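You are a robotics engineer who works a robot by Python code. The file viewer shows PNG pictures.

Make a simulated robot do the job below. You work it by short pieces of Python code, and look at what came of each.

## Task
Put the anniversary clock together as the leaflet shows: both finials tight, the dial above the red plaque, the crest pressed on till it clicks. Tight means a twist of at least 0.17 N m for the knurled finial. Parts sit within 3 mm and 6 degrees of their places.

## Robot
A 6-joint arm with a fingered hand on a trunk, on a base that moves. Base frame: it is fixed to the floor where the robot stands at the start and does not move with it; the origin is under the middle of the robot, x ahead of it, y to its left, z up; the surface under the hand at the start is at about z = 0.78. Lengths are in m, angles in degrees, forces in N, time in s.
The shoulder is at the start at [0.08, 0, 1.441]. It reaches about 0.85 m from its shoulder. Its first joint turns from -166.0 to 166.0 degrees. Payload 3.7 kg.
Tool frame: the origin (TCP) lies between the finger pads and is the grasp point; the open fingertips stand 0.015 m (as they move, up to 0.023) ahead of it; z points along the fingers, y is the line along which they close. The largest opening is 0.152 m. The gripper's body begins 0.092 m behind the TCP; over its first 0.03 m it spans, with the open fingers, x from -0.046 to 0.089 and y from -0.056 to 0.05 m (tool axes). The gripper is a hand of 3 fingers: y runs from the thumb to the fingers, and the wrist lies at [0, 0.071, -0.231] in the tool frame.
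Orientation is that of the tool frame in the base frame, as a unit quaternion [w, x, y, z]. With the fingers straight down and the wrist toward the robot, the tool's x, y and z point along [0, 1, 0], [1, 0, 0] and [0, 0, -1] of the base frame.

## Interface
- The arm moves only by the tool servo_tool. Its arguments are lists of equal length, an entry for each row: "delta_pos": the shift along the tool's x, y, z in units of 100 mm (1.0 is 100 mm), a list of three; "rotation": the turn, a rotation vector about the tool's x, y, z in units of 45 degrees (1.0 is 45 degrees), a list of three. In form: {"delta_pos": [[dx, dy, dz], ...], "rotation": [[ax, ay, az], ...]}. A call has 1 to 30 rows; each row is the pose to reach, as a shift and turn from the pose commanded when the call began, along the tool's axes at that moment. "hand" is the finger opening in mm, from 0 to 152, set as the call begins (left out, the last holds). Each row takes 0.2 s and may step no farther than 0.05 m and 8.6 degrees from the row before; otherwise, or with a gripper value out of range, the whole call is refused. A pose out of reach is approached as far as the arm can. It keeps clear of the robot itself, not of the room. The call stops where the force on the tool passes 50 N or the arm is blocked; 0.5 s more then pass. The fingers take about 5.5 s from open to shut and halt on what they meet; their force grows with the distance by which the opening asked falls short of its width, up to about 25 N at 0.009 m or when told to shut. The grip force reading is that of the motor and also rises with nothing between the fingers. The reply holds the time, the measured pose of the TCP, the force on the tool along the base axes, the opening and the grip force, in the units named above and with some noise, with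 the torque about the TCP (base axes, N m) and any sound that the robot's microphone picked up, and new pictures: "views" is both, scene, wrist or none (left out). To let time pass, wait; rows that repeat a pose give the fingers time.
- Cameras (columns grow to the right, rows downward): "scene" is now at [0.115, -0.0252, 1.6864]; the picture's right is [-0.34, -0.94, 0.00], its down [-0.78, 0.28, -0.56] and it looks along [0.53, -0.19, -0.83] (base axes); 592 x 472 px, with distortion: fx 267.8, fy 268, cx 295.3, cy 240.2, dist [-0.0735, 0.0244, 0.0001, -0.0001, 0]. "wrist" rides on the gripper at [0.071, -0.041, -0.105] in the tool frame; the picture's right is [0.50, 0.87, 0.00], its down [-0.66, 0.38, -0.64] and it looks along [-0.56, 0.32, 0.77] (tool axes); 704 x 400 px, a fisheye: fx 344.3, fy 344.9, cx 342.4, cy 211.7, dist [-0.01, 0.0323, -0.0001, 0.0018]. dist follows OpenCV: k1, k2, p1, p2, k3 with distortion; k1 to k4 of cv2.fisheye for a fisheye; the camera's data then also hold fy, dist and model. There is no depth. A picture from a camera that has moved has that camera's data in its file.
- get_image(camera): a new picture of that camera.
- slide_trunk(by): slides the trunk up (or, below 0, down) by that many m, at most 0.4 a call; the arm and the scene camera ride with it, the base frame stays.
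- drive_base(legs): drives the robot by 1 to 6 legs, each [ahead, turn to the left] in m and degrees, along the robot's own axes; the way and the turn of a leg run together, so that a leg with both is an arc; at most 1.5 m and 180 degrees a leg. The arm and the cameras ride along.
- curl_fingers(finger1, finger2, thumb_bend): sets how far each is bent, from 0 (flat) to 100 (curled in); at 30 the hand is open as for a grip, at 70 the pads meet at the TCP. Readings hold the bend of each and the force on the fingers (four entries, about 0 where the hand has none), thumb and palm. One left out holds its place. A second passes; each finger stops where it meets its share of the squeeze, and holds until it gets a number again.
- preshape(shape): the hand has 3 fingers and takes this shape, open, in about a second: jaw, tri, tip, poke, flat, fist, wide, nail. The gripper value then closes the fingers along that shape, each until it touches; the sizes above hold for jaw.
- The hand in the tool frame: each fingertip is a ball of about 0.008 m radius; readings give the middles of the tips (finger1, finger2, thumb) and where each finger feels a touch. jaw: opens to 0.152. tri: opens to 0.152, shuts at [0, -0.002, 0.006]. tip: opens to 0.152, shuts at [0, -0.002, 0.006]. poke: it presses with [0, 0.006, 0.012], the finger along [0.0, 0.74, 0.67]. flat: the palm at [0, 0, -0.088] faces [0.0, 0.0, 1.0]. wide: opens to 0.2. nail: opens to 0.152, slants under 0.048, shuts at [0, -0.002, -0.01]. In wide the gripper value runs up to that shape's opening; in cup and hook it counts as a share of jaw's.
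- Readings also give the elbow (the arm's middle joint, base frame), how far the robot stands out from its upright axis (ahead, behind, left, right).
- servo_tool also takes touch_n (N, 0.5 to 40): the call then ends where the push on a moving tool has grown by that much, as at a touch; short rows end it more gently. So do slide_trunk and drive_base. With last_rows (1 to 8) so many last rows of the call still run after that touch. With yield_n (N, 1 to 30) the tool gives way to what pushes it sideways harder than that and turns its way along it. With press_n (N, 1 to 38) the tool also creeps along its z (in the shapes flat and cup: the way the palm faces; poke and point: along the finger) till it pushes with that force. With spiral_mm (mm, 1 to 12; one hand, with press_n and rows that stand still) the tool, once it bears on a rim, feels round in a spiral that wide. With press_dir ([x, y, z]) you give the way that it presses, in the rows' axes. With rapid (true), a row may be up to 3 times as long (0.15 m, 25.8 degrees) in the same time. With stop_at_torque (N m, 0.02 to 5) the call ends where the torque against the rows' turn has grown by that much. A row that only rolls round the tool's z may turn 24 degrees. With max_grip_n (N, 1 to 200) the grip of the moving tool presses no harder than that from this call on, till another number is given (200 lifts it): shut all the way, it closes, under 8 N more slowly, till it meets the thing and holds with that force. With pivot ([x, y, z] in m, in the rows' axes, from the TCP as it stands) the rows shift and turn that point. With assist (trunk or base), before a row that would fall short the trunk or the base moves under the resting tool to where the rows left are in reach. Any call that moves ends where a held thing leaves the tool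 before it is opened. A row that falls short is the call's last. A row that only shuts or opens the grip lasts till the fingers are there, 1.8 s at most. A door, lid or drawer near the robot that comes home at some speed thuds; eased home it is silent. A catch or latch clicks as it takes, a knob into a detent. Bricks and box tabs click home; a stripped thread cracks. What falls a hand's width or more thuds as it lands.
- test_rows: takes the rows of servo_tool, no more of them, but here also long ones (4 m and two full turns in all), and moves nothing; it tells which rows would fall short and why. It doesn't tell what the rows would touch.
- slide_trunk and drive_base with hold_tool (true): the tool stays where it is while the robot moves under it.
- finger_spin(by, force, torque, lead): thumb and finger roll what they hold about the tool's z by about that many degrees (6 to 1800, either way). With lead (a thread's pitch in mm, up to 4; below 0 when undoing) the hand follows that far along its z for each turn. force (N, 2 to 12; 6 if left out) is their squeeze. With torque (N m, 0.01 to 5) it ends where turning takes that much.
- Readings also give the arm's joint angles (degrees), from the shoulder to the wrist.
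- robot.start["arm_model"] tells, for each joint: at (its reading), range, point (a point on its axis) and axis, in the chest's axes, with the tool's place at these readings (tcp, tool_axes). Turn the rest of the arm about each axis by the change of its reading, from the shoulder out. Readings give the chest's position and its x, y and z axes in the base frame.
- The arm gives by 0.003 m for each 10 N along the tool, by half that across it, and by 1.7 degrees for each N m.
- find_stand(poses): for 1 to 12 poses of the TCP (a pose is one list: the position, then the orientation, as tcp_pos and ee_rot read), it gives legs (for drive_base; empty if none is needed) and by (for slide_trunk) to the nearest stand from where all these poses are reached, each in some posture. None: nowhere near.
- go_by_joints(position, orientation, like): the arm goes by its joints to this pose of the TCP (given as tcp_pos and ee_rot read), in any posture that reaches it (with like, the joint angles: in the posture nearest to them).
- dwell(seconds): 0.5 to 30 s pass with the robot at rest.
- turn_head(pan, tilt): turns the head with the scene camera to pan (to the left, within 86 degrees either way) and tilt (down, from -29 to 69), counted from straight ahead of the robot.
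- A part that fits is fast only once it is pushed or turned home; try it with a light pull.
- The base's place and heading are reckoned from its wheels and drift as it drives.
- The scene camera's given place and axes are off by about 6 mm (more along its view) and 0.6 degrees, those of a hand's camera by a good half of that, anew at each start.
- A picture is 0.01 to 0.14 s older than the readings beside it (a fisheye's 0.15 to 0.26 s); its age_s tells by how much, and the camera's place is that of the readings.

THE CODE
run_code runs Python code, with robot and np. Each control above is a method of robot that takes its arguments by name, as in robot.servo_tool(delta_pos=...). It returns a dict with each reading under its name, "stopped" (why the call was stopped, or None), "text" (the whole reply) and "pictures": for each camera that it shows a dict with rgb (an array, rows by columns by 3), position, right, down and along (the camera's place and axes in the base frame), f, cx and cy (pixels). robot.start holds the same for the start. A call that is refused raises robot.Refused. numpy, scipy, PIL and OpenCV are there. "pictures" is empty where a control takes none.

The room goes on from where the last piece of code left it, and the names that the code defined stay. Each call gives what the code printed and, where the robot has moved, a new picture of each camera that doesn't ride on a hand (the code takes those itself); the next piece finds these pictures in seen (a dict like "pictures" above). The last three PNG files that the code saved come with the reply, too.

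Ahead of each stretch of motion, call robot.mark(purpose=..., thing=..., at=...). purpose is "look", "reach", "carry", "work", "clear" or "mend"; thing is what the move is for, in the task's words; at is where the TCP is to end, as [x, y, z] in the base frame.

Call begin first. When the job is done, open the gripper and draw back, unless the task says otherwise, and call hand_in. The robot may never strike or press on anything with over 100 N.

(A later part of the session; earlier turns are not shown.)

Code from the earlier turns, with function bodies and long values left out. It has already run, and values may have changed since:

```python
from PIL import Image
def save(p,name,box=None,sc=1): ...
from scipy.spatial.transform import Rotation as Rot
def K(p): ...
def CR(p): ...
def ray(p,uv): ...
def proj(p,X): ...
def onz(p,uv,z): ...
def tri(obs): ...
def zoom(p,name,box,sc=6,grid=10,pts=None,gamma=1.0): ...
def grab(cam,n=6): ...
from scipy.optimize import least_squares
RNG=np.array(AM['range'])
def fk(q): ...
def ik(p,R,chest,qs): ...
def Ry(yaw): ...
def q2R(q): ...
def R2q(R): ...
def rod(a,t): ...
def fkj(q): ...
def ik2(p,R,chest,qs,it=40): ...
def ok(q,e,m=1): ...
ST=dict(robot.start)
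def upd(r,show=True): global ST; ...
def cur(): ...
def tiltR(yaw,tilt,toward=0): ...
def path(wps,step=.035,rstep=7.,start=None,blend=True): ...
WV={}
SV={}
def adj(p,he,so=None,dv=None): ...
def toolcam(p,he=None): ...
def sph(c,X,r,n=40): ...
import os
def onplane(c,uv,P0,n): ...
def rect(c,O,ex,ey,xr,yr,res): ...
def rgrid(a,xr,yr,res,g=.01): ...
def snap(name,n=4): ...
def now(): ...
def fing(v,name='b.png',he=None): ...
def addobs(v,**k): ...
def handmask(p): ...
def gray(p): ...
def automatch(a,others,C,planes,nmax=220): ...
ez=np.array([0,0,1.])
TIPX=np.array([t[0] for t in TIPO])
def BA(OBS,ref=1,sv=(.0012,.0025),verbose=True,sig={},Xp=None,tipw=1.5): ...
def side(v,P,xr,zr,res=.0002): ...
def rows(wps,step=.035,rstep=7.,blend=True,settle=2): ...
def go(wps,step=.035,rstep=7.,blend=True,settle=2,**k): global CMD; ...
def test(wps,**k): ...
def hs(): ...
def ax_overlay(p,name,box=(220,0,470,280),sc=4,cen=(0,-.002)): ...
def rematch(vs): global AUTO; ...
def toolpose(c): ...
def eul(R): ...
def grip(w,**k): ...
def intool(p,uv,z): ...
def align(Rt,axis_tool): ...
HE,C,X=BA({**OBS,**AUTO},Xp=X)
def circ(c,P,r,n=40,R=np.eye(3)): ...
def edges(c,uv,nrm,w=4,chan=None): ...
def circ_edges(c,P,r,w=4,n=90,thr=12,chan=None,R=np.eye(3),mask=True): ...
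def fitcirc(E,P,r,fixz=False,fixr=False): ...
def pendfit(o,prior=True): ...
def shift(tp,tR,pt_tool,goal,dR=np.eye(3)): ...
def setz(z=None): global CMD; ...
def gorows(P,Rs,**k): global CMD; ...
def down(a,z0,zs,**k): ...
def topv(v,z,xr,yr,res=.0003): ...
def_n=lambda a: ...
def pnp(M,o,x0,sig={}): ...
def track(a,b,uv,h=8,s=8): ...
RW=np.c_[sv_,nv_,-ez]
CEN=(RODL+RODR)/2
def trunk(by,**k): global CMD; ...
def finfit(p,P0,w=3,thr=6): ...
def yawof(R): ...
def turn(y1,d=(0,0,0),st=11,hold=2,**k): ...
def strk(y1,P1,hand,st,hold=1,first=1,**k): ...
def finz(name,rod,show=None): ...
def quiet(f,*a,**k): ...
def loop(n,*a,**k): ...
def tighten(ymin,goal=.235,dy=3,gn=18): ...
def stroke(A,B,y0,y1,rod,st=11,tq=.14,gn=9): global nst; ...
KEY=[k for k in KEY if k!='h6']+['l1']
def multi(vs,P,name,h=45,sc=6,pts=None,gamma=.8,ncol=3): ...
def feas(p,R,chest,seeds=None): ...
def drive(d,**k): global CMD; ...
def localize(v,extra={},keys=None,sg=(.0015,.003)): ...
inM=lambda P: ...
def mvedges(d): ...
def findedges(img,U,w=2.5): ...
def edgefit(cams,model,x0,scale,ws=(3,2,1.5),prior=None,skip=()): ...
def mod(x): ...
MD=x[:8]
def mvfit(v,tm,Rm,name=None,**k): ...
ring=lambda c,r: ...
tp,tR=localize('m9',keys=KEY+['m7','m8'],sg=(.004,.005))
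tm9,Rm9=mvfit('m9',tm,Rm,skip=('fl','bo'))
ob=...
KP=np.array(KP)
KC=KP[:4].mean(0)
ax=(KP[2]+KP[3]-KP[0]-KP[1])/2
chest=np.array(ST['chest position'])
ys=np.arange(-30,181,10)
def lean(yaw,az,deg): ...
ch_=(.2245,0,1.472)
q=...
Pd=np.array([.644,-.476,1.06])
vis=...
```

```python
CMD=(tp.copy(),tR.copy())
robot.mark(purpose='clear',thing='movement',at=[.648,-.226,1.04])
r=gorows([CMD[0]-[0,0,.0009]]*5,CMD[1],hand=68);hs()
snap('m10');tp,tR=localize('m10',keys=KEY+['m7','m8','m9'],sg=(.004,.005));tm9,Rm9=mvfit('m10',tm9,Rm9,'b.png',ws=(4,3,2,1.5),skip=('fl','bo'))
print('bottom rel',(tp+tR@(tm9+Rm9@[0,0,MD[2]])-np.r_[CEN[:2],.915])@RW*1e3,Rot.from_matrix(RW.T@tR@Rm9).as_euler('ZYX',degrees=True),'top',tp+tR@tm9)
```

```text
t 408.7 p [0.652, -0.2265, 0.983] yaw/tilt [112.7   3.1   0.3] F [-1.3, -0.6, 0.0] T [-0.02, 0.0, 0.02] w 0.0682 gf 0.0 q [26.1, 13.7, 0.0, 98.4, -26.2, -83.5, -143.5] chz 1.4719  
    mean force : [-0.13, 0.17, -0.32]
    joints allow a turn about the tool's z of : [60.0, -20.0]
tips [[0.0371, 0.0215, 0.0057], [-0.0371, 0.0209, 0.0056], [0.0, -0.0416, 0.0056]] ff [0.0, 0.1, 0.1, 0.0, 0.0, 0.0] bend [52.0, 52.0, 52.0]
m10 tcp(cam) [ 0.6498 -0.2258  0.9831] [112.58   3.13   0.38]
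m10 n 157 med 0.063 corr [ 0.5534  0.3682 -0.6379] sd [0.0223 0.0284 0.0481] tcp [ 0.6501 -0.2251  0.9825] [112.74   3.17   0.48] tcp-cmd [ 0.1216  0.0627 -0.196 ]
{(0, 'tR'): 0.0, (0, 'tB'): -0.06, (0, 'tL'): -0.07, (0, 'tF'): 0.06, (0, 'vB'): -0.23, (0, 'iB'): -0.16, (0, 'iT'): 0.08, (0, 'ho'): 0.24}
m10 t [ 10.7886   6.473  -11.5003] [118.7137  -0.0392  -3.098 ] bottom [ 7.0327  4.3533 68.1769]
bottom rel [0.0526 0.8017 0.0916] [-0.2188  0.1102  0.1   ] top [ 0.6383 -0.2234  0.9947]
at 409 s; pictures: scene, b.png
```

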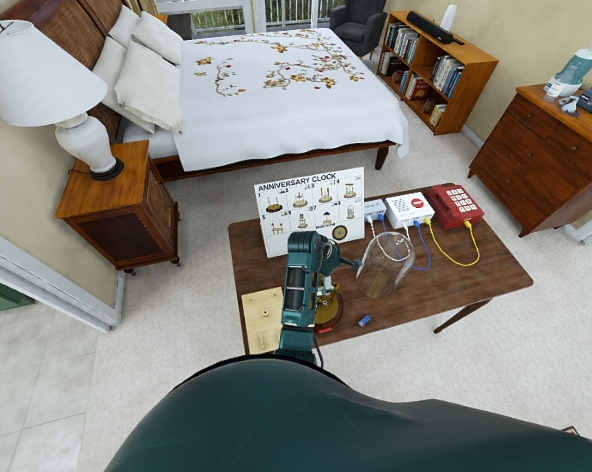

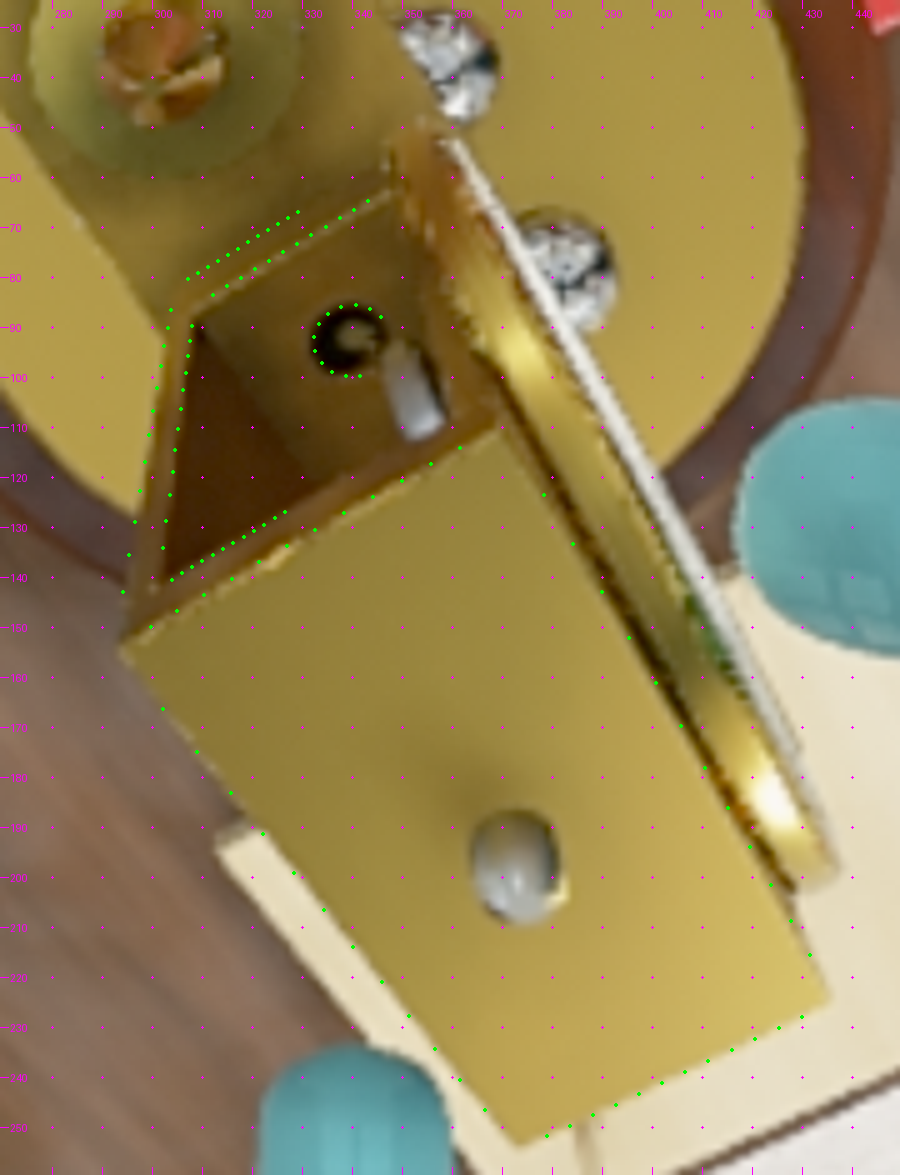

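```python
MT=tp+tR@tm9;RMW=tR@Rm9;CMD=(tp.copy(),tR.copy())
kn=np.array([np.cos(np.radians(17.4)),np.sin(np.radians(17.4)),0]);G=KC-kn*.004
W1=[((.650,-.2255,1.022),None),((.615,-.265,1.048),100),((.548,-.337,.995),85),((G[0],G[1],.91),77.4),((G[0],G[1],.85),77.4)]
if test(W1+[((G[0],G[1],.797),77.4)]):
    robot.mark(purpose='reach',thing='crest',at=[float(G[0]),float(G[1]),.80])
    go(W1,step=.03);snap('k1');tp,tR=localize('k1',keys=KEY+['w0','s22','m7'],sg=(.004,.005));save(WV['k1'],'w.png',None,2)
    u=proj(C['k1'],KC).astype(int);zoom(C['k1'],'a.png',(u[0]-65,u[1]-40,u[0]+65,u[1]+50),9,gamma=.7,pts=proj(C['k1'],KP))
```

```text
every row is in reach
t 412.1 p [0.5264, -0.3626, 0.8504] yaw/tilt [77.5 -0.2 -0.1] F [-0.7, -0.1, 0.5] T [-0.03, 0.0, 0.01] w 0.068 gf 0.0 q [51.2, 15.0, 0.0, 67.2, -35.5, -59.7, -116.3] chz 1.4719  
    joints allow a turn about the tool's z of : [70.0, -40.0]
  cmd [ 0.5243 -0.3614  0.85  ] read-cmd [ 2.0964 -1.1909  0.4   ] cam-cmd [ 1.5928 -1.0931  0.6398]
k1 tcp(cam) [ 0.5259 -0.3625  0.8506] [77.28 -0.23 -0.17]
k1 n 38 med 0.03 corr [0.7684 1.8864 0.9927] sd [0.626  0.8437 0.2556] tcp [ 0.5266 -0.3603  0.8516] [77.44 -0.21 -0.14] tcp-cmd [2.2741 1.0629 1.628 ]
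at 412 s; pictures: scene, w.png, a.png
```

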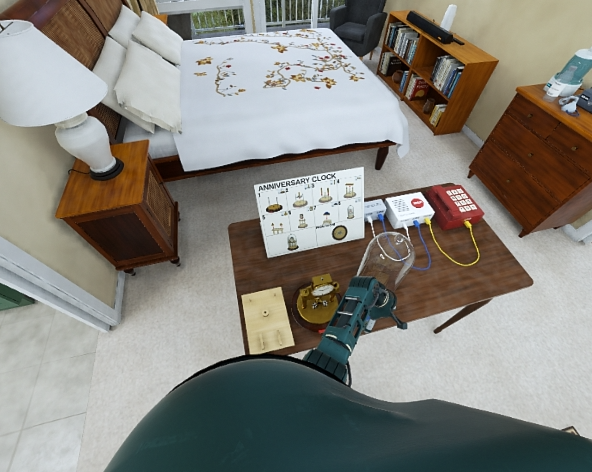

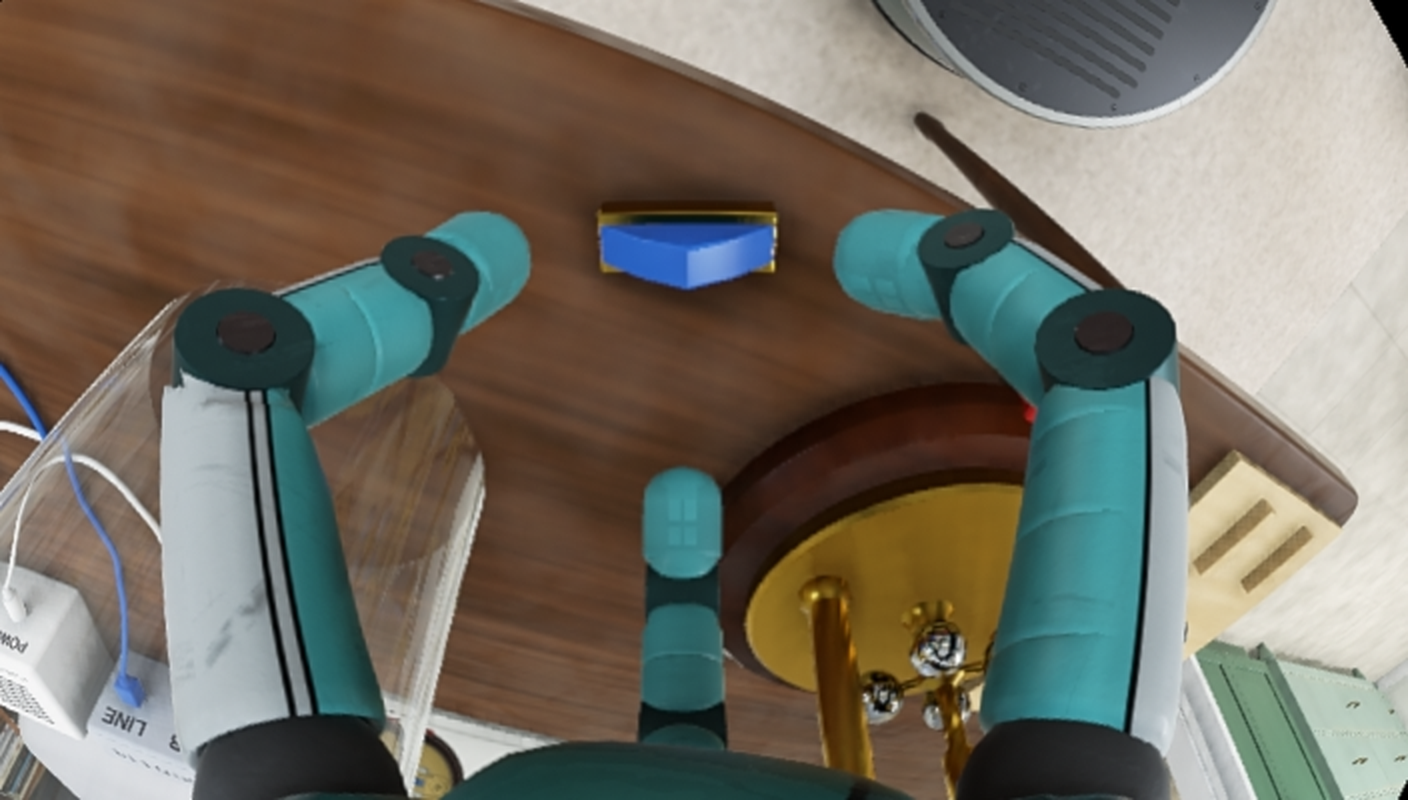

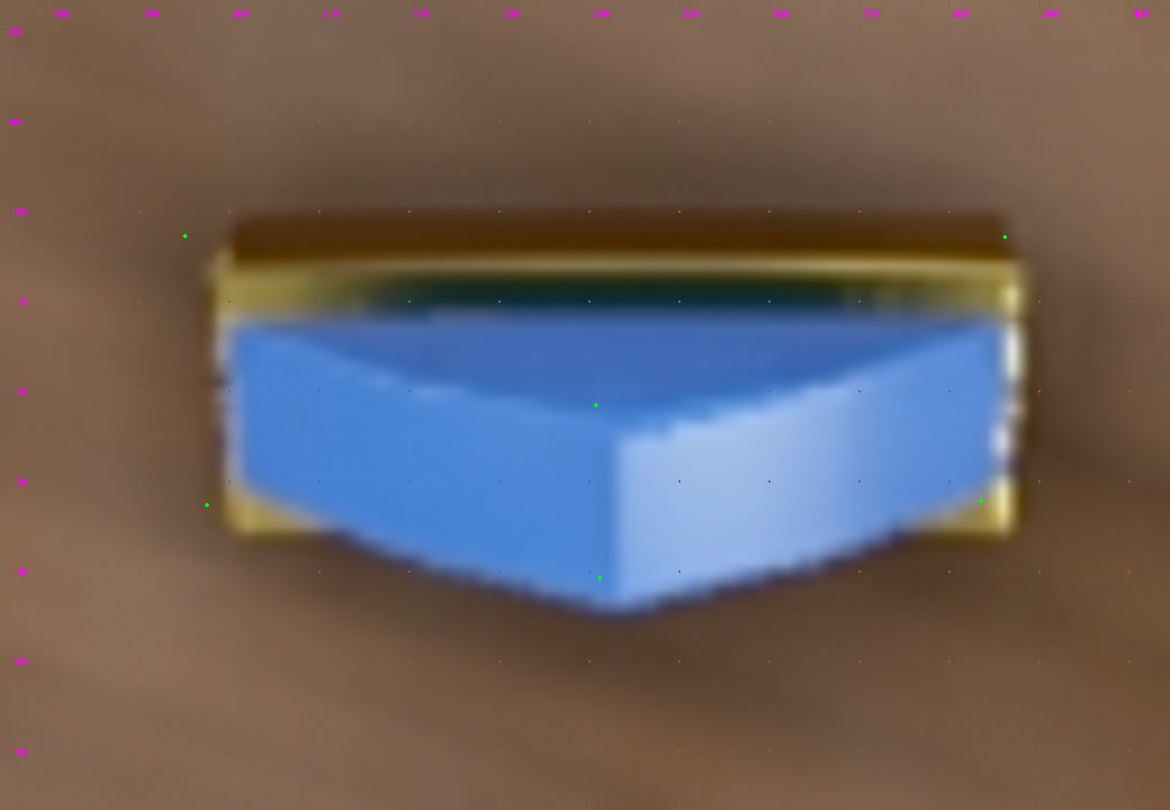

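```python
ok1=[(388.3,105.3),(387.3,135.8),(299.7,135.6),(297.7,105.3),(343,124.5),(343,144.5)]
P=onz(C['k1'],ok1[:4],.7837);print(P,P.mean(0),np.linalg.norm(P[0]-P[3]),np.linalg.norm(P[1]-P[2]),np.linalg.norm(P[0]-P[1]),np.degrees(np.arctan2(*(P[2]+P[3]-P[0]-P[1])[1::-1])),onz(C['k1'],ok1[4:],.8009))
KC1=P.mean(0);G=KC1-kn*.0035;G[2]=.8005;CMD=(tp.copy(),tR.copy());yk=np.degrees(np.arctan2(*(P[2]+P[3]-P[0]-P[1])[1::-1]))+150;print(yk)
go([(G+[0,0,.02],yk),(G,yk)],step=.013,hand=40);snap('k2');tp,tR=localize('k2',keys=['k1'],sg=(.002,.003));hs()
u=proj(C['k2'],KC1).astype(int);zoom(C['k2'],'a.png',(u[0]-100,u[1]-60,u[0]+100,u[1]+90),7,gamma=.7,pts=proj(C['k2'],np.vstack([P,onz(C['k1'],ok1[4:],.8009)])))
```

```text
[[ 0.513  -0.3377  0.7837]
 [ 0.5309 -0.3314  0.7837]
 [ 0.5458 -0.3791  0.7837]
 [ 0.5278 -0.3847  0.7837]] [ 0.5294 -0.3582  0.7837] 0.04922964656200976 0.049963239909340124 0.018934187919893132 -72.5676472332728 [[ 0.5241 -0.3601  0.8009]
 [ 0.5351 -0.3566  0.8009]]
77.4323527667272
t 413.5 p [0.5251, -0.3625, 0.7991] yaw/tilt [77.6  0.1  0.2] F [0.3, -0.7, 0.6] T [0.0, -0.01, -0.01] w 0.0387 gf 0.1 q [51.3, 20.0, 0.0, 47.4, -42.2, -48.4, -105.3] chz 1.4719  
    joints allow a turn about the tool's z of : [30.0, -40.0]
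  cmd [ 0.5261 -0.3593  0.8005] read-cmd [-0.9506 -3.2232 -1.4   ] cam-cmd [-2.2592 -3.2458 -0.7827]
k2 tcp(cam) [ 0.5238 -0.3625  0.7997] [77.43  0.18  0.14]
k2 n 78 med 0.024 corr [ 0.8571  2.8763 -0.0086] sd [0.1661 0.3604 1.9994] tcp [ 0.5245 -0.3597  0.7996] [77.48  0.27  0.06] tcp-cmd [-1.5898 -0.4555 -0.9382]
tips [[0.0235, 0.0139, 0.0059], [-0.0243, 0.0138, 0.006], [-0.0001, -0.0281, 0.0063]] ff [0.1, 0.0, 0.0, 0.0, 0.0, 0.0] bend [60.0, 60.0, 60.0]
at 414 s; pictures: scene, a.png
```

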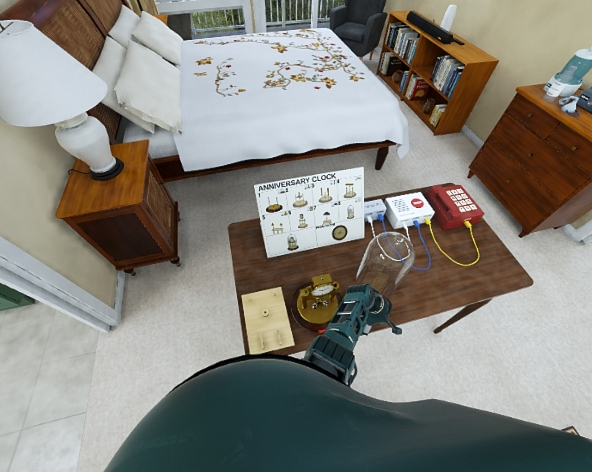

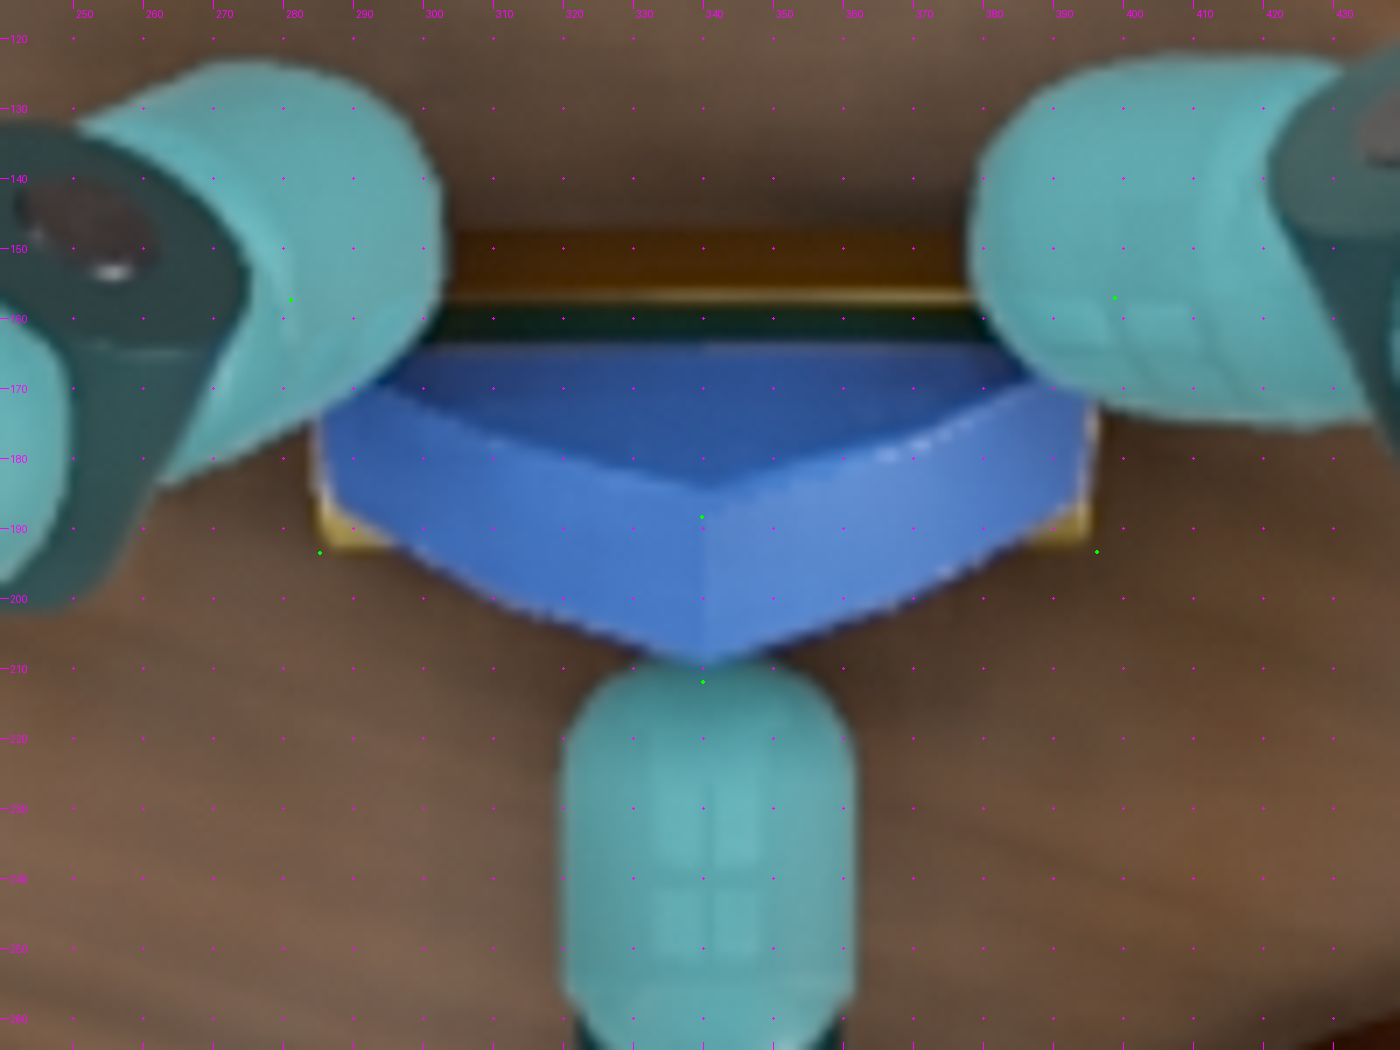

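```python
prs=dict(fr=((387.3,135.8),(395.7,192.5)),fl=((299.7,135.6),(285.5,193)),rn=((343,123.3),(340,184.7)),rf=((343,144.5),(340,209)),gb=((343,111.3),(340,163.5)),ft=((343,105.3),(340,156)),fb=((343,99.8),(340,147.3)))
ks=np.cross(ez,kn)
for k,(a,b) in prs.items():
    P_,e=tri([(C['k1'],a),(C['k2'],b)]);print(k,P_,'rel tcp n,s,z',np.array([kn,ks,ez])@(P_-tp)*1e3,e)
print([np.array([kn,ks,ez])@tR@np.array(t)*1e3 for t in ST['fingertips']])
```

```text
fr [ 0.5319 -0.3308  0.7815] rel tcp n,s,z [ 15.7817  25.3439 -18.108 ] [array([-0.1,  0. ]), array([ 0.2, -0. ])]
fl [ 0.5465 -0.379   0.7824] rel tcp n,s,z [ 15.245  -24.9885 -17.1379] [array([0.1, 0. ]), array([-0.1, -0. ])]
rn [ 0.5255 -0.3596  0.7964] rel tcp n,s,z [ 0.9911 -0.17   -3.1521] [array([0.1, 0. ]), array([-0.1, -0. ])]
rf [ 0.5381 -0.3556  0.7952] rel tcp n,s,z [14.2346 -0.1777 -4.3224] [array([-0., -0.]), array([0., 0.])]
gb [ 0.5256 -0.3596  0.7804] rel tcp n,s,z [  1.1134  -0.177  -19.2011] [array([0., 0.]), array([-0., -0.])]
ft [ 0.5223 -0.3606  0.7798] rel tcp n,s,z [ -2.315   -0.176  -19.7528] [array([0., 0.]), array([-0.1, -0. ])]
fb [ 0.5213 -0.3609  0.774 ] rel tcp n,s,z [ -3.3319  -0.1786 -25.606 ] [array([0., 0.]), array([-0., -0.])]
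[array([-13.4577,  23.7839,  -5.7867]), array([27.9196, -0.1467, -6.1161]), array([-13.9567, -24.3888,  -6.3013])]
at 414 s; pictures: none, as the robot has not moved
```

```python
CMD=(tp.copy(),tR.copy())
r=gorows([CMD[0]-[0,0,.0015]]*9,CMD[1],hand=0,max_grip_n=20);hs();snap('k3');C['k3']=adj(WV['k3'],HE)
zoom(WV['k3'],'a.png',(240,115,440,265),7,gamma=.7);print([np.array([kn,ks,ez])@tR@np.array(t)*1e3 for t in ST['fingertips']])
```

```text
t 415.8 p [0.525, -0.3628, 0.7989] yaw/tilt [77.6 -0.   0.1] F [-1.4, 0.7, 4.3] T [-0.02, 0.02, 0.02] w 0.0055 gf 4.8 q [51.3, 20.0, 0.0, 47.2, -42.4, -48.2, -105.0] chz 1.4716  
    mean force : [-0.98, -0.33, 2.46]
    touch : [None, [-0.0163, 0.01, 0.0114], [-0.0004, -0.004, 0.0085]]
    joints allow a turn about the tool's z of : [30.0, -40.0]
tips [[0.0071, 0.0046, 0.0064], [-0.0211, 0.0125, 0.007], [0.0001, -0.0074, 0.0054]] ff [0.0, 6.2, 0.1, 0.0, 7.8, 0.0] bend [70.0, 62.0, 70.0]
k3 tcp(cam) [ 0.5237 -0.3628  0.7995] [77.42  0.13  0.02]
[array([-3.8853,  7.544 , -6.3657]), array([24.4935,  0.3253, -7.1008]), array([-3.8004, -6.3506, -5.3997])]
at 416 s; pictures: scene, a.png
```

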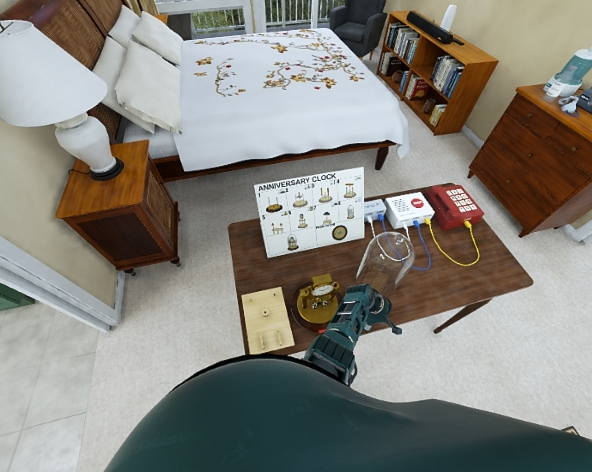

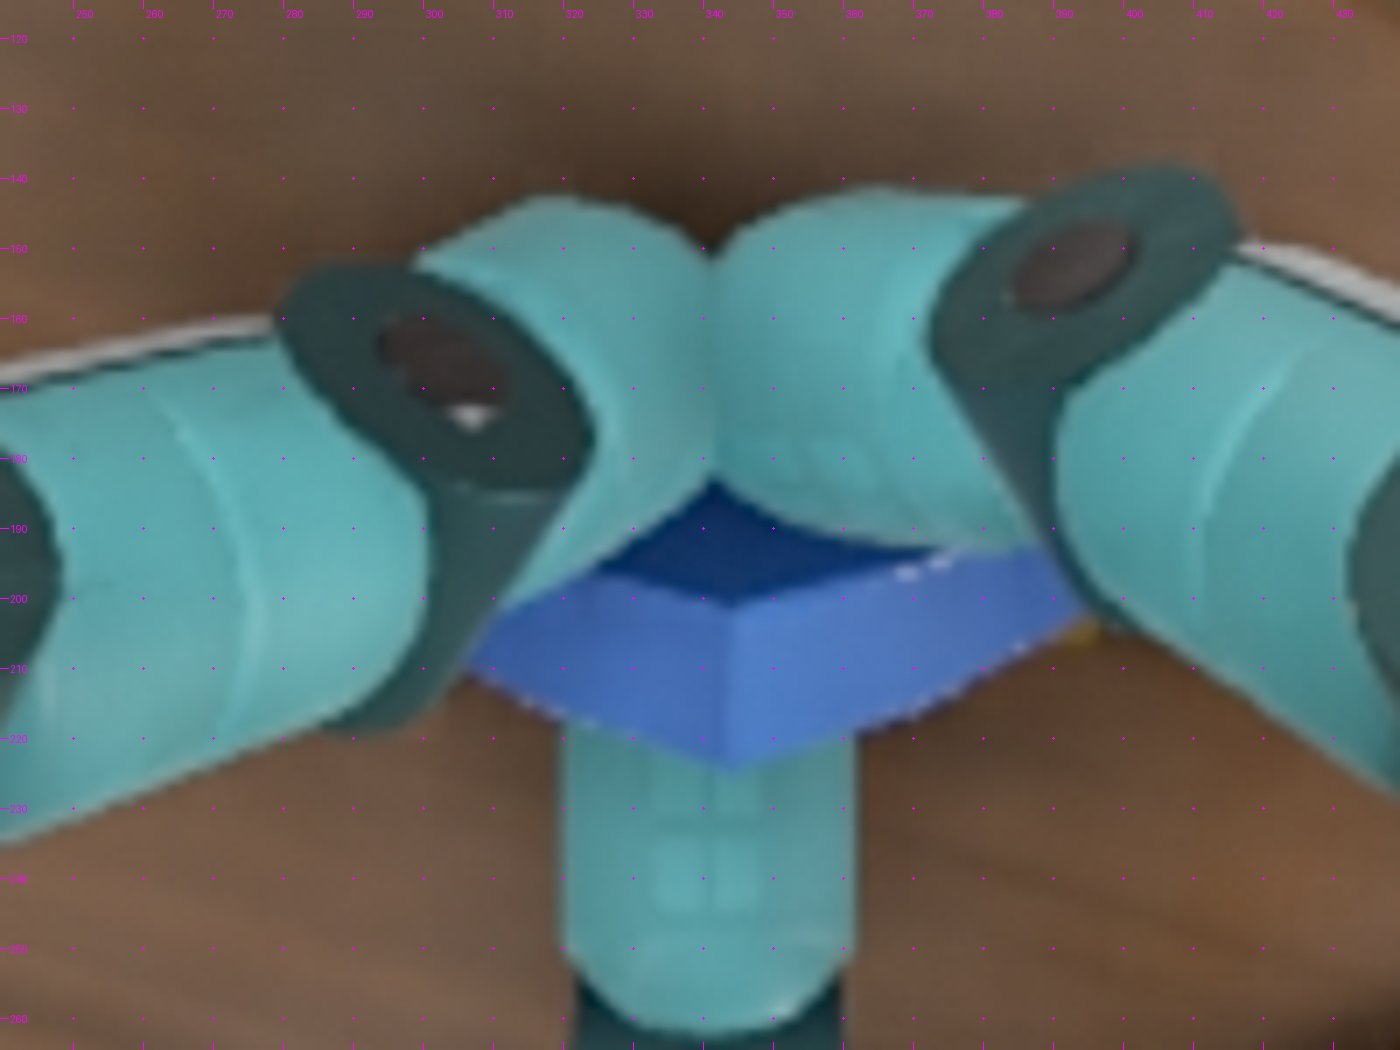

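```python
robot.mark(purpose='carry',thing='crest',at=[.628,-.222,1.018])
go([(CMD[0]+[0,0,.03],None)],step=.008,settle=1);hs();snap('k4');C['k4']=adj(WV['k4'],HE)
zoom(WV['k4'],'a.png',(240,115,440,265),7,gamma=.7);print([np.array([kn,ks,ez])@tR@np.array(t)*1e3 for t in ST['fingertips']])
```

```text
t 417.5 p [0.5237, -0.362, 0.829] yaw/tilt [77.6  0.1  0.1] F [0.3, 0.5, -0.8] T [0.02, -0.02, 0.0] w 0.0048 gf 13.6 q [51.3, 16.5, 0.0, 59.9, -37.7, -55.4, -112.6] chz 1.4716  
    touch : [[0.0028, 0.0031, 0.0114], [-0.0144, 0.01, 0.01], None]
    joints allow a turn about the tool's z of : [50.0, -40.0]
  cmd [ 0.5245 -0.3597  0.8281] read-cmd [-0.7608 -2.2677  0.9382] cam-cmd [-2.7965 -2.3293  0.3281]
tips [[0.0071, 0.0046, 0.0064], [-0.0181, 0.01, 0.0057], [-0.0003, -0.0066, 0.0062]] ff [13.8, 19.9, 0.0, 0.1, 0.0, 0.1] bend [70.0, 64.0, 70.0]
k4 tcp(cam) [ 0.5217 -0.3621  0.8284] [77.38  0.26  0.1 ]
[array([-3.8853,  7.544 , -6.3657]), array([20.6518, -0.3481, -5.7865]), array([-3.058 , -5.8548, -6.2016])]
at 417 s; pictures: scene, a.png
```

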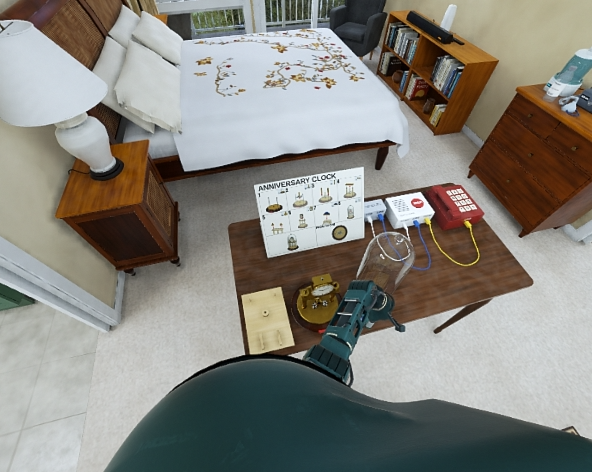

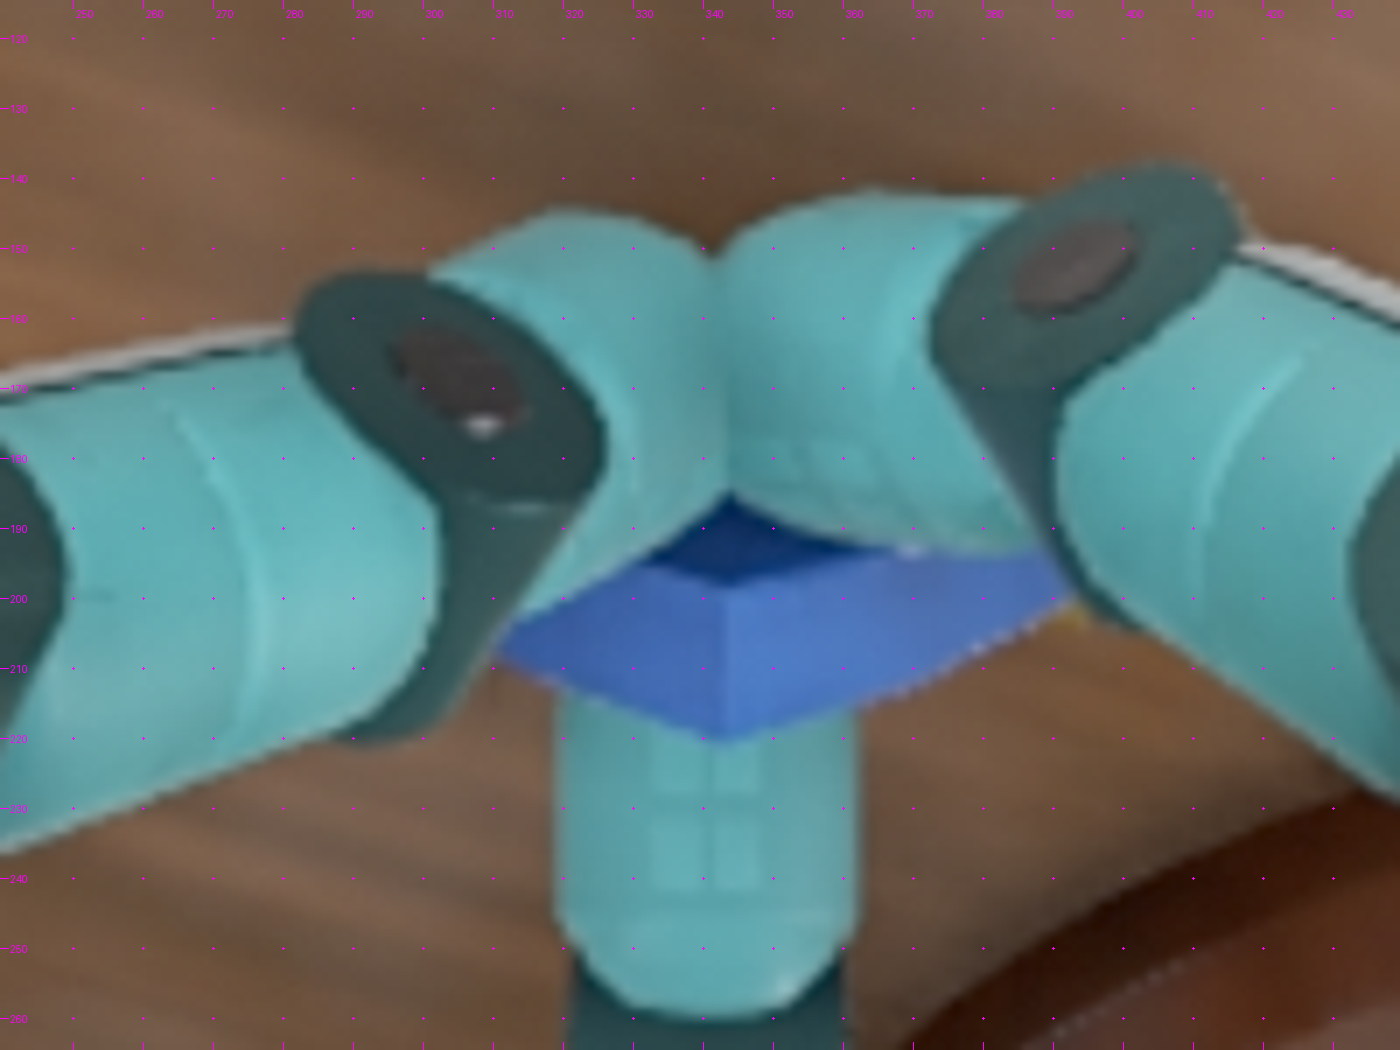

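```python
def kredges(d):
    L,Wd,hf,l,w,h,l2,h2,h0=d[:9]   # origin: foot bottom centre, x along (to left), y far, z down
    t=np.linspace(.15,.85,7)[:,None];S=lambda p,q:np.array(p)*(1-t)+np.array(q)*t;E={}
    for sn,sy in(('n',-1),('f',1)):
        for sl,sx in(('R',-1),('L',1)):
            E['g1'+sn+sl]=S((0,sy*w,-hf-h),(sx*l2,sy*w,-hf-h2));E['g2'+sn+sl]=S((sx*l2,sy*w,-hf-h2),(sx*l,sy*w,-hf-h0))
    for sl,sx in(('R',-1),('L',1)):
        E['ff'+sl]=S((sx*L,Wd,-hf),(sx*(L-.003),Wd,-hf));E['fe'+sl]=S((sx*L,Wd,-hf),(sx*L,-Wd*.2,-hf))
    E['ridge']=S((0,-w,-hf-h),(0,w,-hf-h));E['gb']=S((-.014,-w,-hf),(.014,-w,-hf));E['fb']=S((-.014,-Wd,0),(.014,-Wd,0))
    E['gbf']=S((-.014,w,-hf),(.014,w,-hf));E['fbf']=S((-.02,Wd,0),(.02,Wd,0));E['fbL']=S((L,-Wd,0),(L,Wd,0))
    return E
a=np.radians(107.43);RK=np.array([[np.cos(a),np.sin(a),0],[np.sin(a),-np.cos(a),0],[0,0,-1]]).T
# point-based joint fit, one free shift per view group
def kpts(d):
    L,Wd,hf,l,w,h=d[:6];return np.array([(L,-Wd,-hf),(L,Wd,-hf),(-L,Wd,-hf),(-L,-Wd,-hf),(0,-w,-hf-h),(0,w,-hf-h),(0,-w,-hf),(0,-Wd,-hf),(0,-Wd,0),(L,Wd,0)])
ob2={**{v:list(ob[v]) for v in ob},'k1':ok1[:4]+[(343,123.3),(343,144.5),(343,111.3),(343,105.3),(343,99.8)],'k2':[None,(395.7,192.5),(285.5,193),None,(340,184.7),(340,209),(340,163.5),(340,156),(340,147.3)]}
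ob2['s22']+=[None,None,None,(115.3,26.7)]
def f(x):
    e=[]
    for v,o in ob2.items():
        T=x[6:9]+(x[9:12] if v=='k1' else x[9:12]+x[12:15] if v=='k2' else 0);U=proj(C[v],T+kpts(x)@RK.T)
        e+=[(U[i]-u)/.4 for i,u in enumerate(o) if u]
    return np.r_[np.concatenate(e),x[9:12]/.0015,x[12:15]/.001]
s_=least_squares(f,np.r_[.025,.009,.007,.024,.006,.016,KC[0],KC[1],.776,np.zeros(6)],x_scale=1e-3);print(s_.x*1e3,np.round(s_.fun*.4,1));xk=s_.x
T1=xk[6:9]+xk[9:12];T2=T1+xk[12:15]
mod=lambda x:{k:T2+P@RK.T for k,P in kredges(x).items()}
KD=edgefit([C['k2']],mod,np.r_[xk[:6],.012,.011,.001],np.r_[[.0003]*6,.001,.001,.001],skip=('gbf','fbf','fbL'));print(KD*1e3)
zoom(C['k2'],'a.png',(270,135,410,225),8,gamma=.7,pts=proj(C['k2'],np.vstack(list(mod(KD).values()))))
tp2,tR2=toolpose(C['k2']);tk2=tR2.T@(T2-tp2);Rk2=tR2.T@RK;print('k2 in tool',Rk2.T@tk2*1e3)
def krfit(v,t0,R0_,name=None,skip=('gbf','fbf','fbL','gb','fb','feR','feL','ffR','g2nR','g2nL','g2fR'),**k):
    tc=toolcam(WV[v]);E0=kredges(KD)
    for q in('g1nR','g1nL'): E0[q]=E0[q][0]+(E0[q]-E0[q][0])*(.25 if q=='g1nR' else .6)
    m=lambda x:{k:t0+R0_@x[:3]+(P+[0,0,.016])@(R0_@Rot.from_rotvec(x[3:]).as_matrix()).T-R0_@[0,0,.016] for k,P in {**E0,'o':np.zeros((3,3))+[[0,0,0],[1e-4,0,0],[2e-4,0,0]]}.items()}
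    x=edgefit([tc],m,np.zeros(6),np.r_[[.001]*3,[.05]*3],skip=skip+('o',),**k);R=R0_@Rot.from_rotvec(x[3:]).as_matrix();t=m(x)['o'][0]
    print(v,'t(crest axes)',Rk2.T@t*1e3,'rot',np.degrees(Rot.from_matrix(Rk2.T@R).as_rotvec()))
    if name: zoom(tc,name,(270,135,410,265),8,gamma=.7,pts=proj(tc,np.vstack(list(m(x).values()))))
    return t,R
tk3,Rk3=krfit('k3',tk2+Rk2@[.0015,.0062,0],Rk2,ws=(5,3,2,1.5))
tk,Rk=krfit('k4',tk2+Rk2@[.001,.005,0],Rk2,'b.png',ws=(5,3,2,1.5))
```

```text
[   24.5169     9.2738     7.3658 -2994.6345     5.7705    16.0239   528.0928  -359.9665   776.954      0.6271     1.4245     1.2715    -0.3922    -0.0757
    -0.8319] [ 0.4  0.5  0.5 -0.3  0.  -0.5  0.3  0.3 -0.3 -0.6 -0.1 -0.4  0.  -0.9 -0.1 -0.2 -0.   0.5 -0.5 -0.7  0.4 -0.3  0.1 -0.2  0.1 -0.2 -1.   0.4  0.1  0.6 -0.3
 -0.4 -0.1  0.2  0.8  1.4  0.4  0.4 -0.8  0.1 -0.1  0.2 -0.2  0.3  0.1  0.2  0.1 -0.9  0.1 -0.3  0.1 -0.3  0.1  0.3 -0.4 -0.1 -0.4 -0.4  0.1  0.7  0.2  0.2
  0.1 -0.3  0.1 -0.1  0.1 -0.   0.2  0.4  0.3 -0.2 -0.  -0.3]
{(0, 'g1nR'): 0.03, (0, 'g2nR'): 0.0, (0, 'g1nL'): 0.3, (0, 'g2nL'): 0.0, (0, 'g1fR'): 0.15, (0, 'g2fR'): 0.0, (0, 'g1fL'): -0.0, (0, 'g2fL'): 0.0, (0, 'ffR'): -0.03, (0, 'feR'): 0.12, (0, 'ffL'): -0.77, (0, 'feL'): 0.14, (0, 'ridge'): 0.07, (0, 'gb'): -0.4, (0, 'fb'): 0.47}
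[   24.1327     9.1017     7.5393 -2994.6345     5.925     15.642     11.6893    10.218      1.    ]
k2 in tool [-0.0947  4.0232 22.1682]
{(0, 'g1nR'): -0.04, (0, 'g1nL'): -0.05, (0, 'g1fR'): -0.01, (0, 'g1fL'): -0.12, (0, 'g2fL'): 0.0, (0, 'ffL'): 0.03, (0, 'ridge'): -0.03}
k3 t(crest axes) [ 1.1554  2.2069 12.1314] rot [ 4.4683 -0.1414  1.0473]
{(0, 'g1nR'): -0.07, (0, 'g1nL'): -0.08, (0, 'g1fR'): 0.13, (0, 'g1fL'): -0.08, (0, 'g2fL'): 0.0, (0, 'ffL'): -0.13, (0, 'ridge'): -0.03}
k4 t(crest axes) [ 1.9012  4.6149 17.4936] rot [5.4165 2.0114 0.4309]
at 417 s; pictures: a.png, b.png
```

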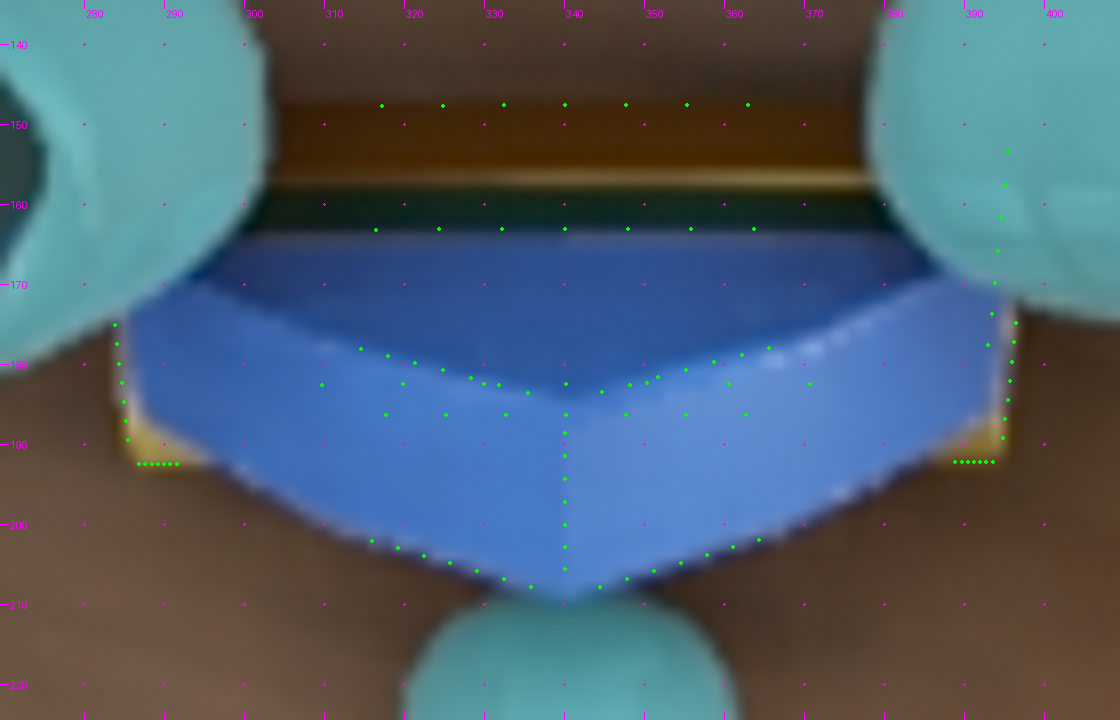

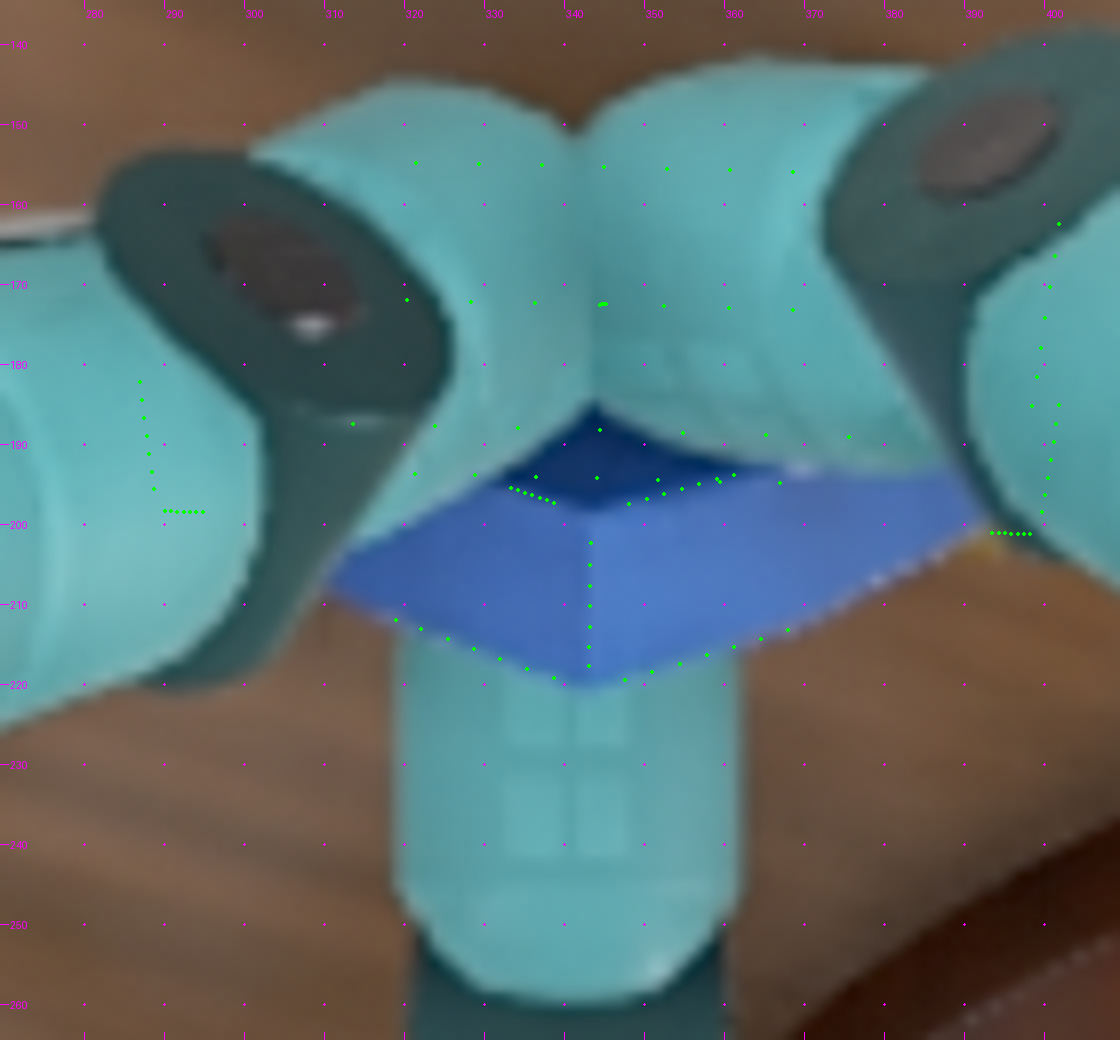

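```python
xk[3]=.0235
KD=edgefit([C['k2']],mod,np.r_[xk[:6],.0125,.0105,.001],np.r_[[.0002]*6,.001,.001,.001],skip=('gbf','fbf','fbL','g2nR','g2nL'));print(KD*1e3)
snap('k4',16);ims=[]
tips=np.array(ST['fingertips'])
for v in('k2','k3','k4'):
    zoom(WV[v],'/tmp/t.png',(370,180,410,215),12,gamma=.7,grid=5);ims.append(np.array(Image.open('/tmp/t.png')))
Image.fromarray(np.hstack(ims)).save('a.png')
tc=toolcam(WV['k4']);ims=[]
for v in('k2','k4'):
    zoom(WV[v],'/tmp/t.png',(260,115,420,265),5,gamma=.7,pts=np.vstack([sph(tc,t+[0,0,.002],.009) for t in WV[v]['tips']]));ims.append(np.array(Image.open('/tmp/t.png')))
Image.fromarray(np.hstack(ims)).save('b.png');os.remove('/tmp/t.png');print(TIPX)
```

```text
{(0, 'g1nR'): 0.01, (0, 'g1nL'): 0.3, (0, 'g1fR'): 0.15, (0, 'g2fR'): 0.08, (0, 'g1fL'): -0.01, (0, 'g2fL'): 0.05, (0, 'ffR'): -0.03, (0, 'feR'): 0.12, (0, 'ffL'): -0.74, (0, 'feL'): 0.15, (0, 'ridge'): 0.07, (0, 'gb'): -0.51, (0, 'fb'): 0.41}
[24.1462  9.1473  7.4699 23.4764  5.9305 15.7253 12.0103 10.1327  0.1773]
k4 tcp(cam) [ 0.5217 -0.3621  0.8284] [77.38  0.26  0.1 ]
[[ 0.0188  0.0101  0.004 ]
 [-0.0179  0.0102  0.0041]
 [ 0.0001 -0.0239  0.0049]
 [ 0.0728  0.0427  0.0065]
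 [-0.0734  0.0425  0.0061]
 [-0.0001 -0.0849  0.006 ]]
at 417 s; pictures: a.png, b.png
```

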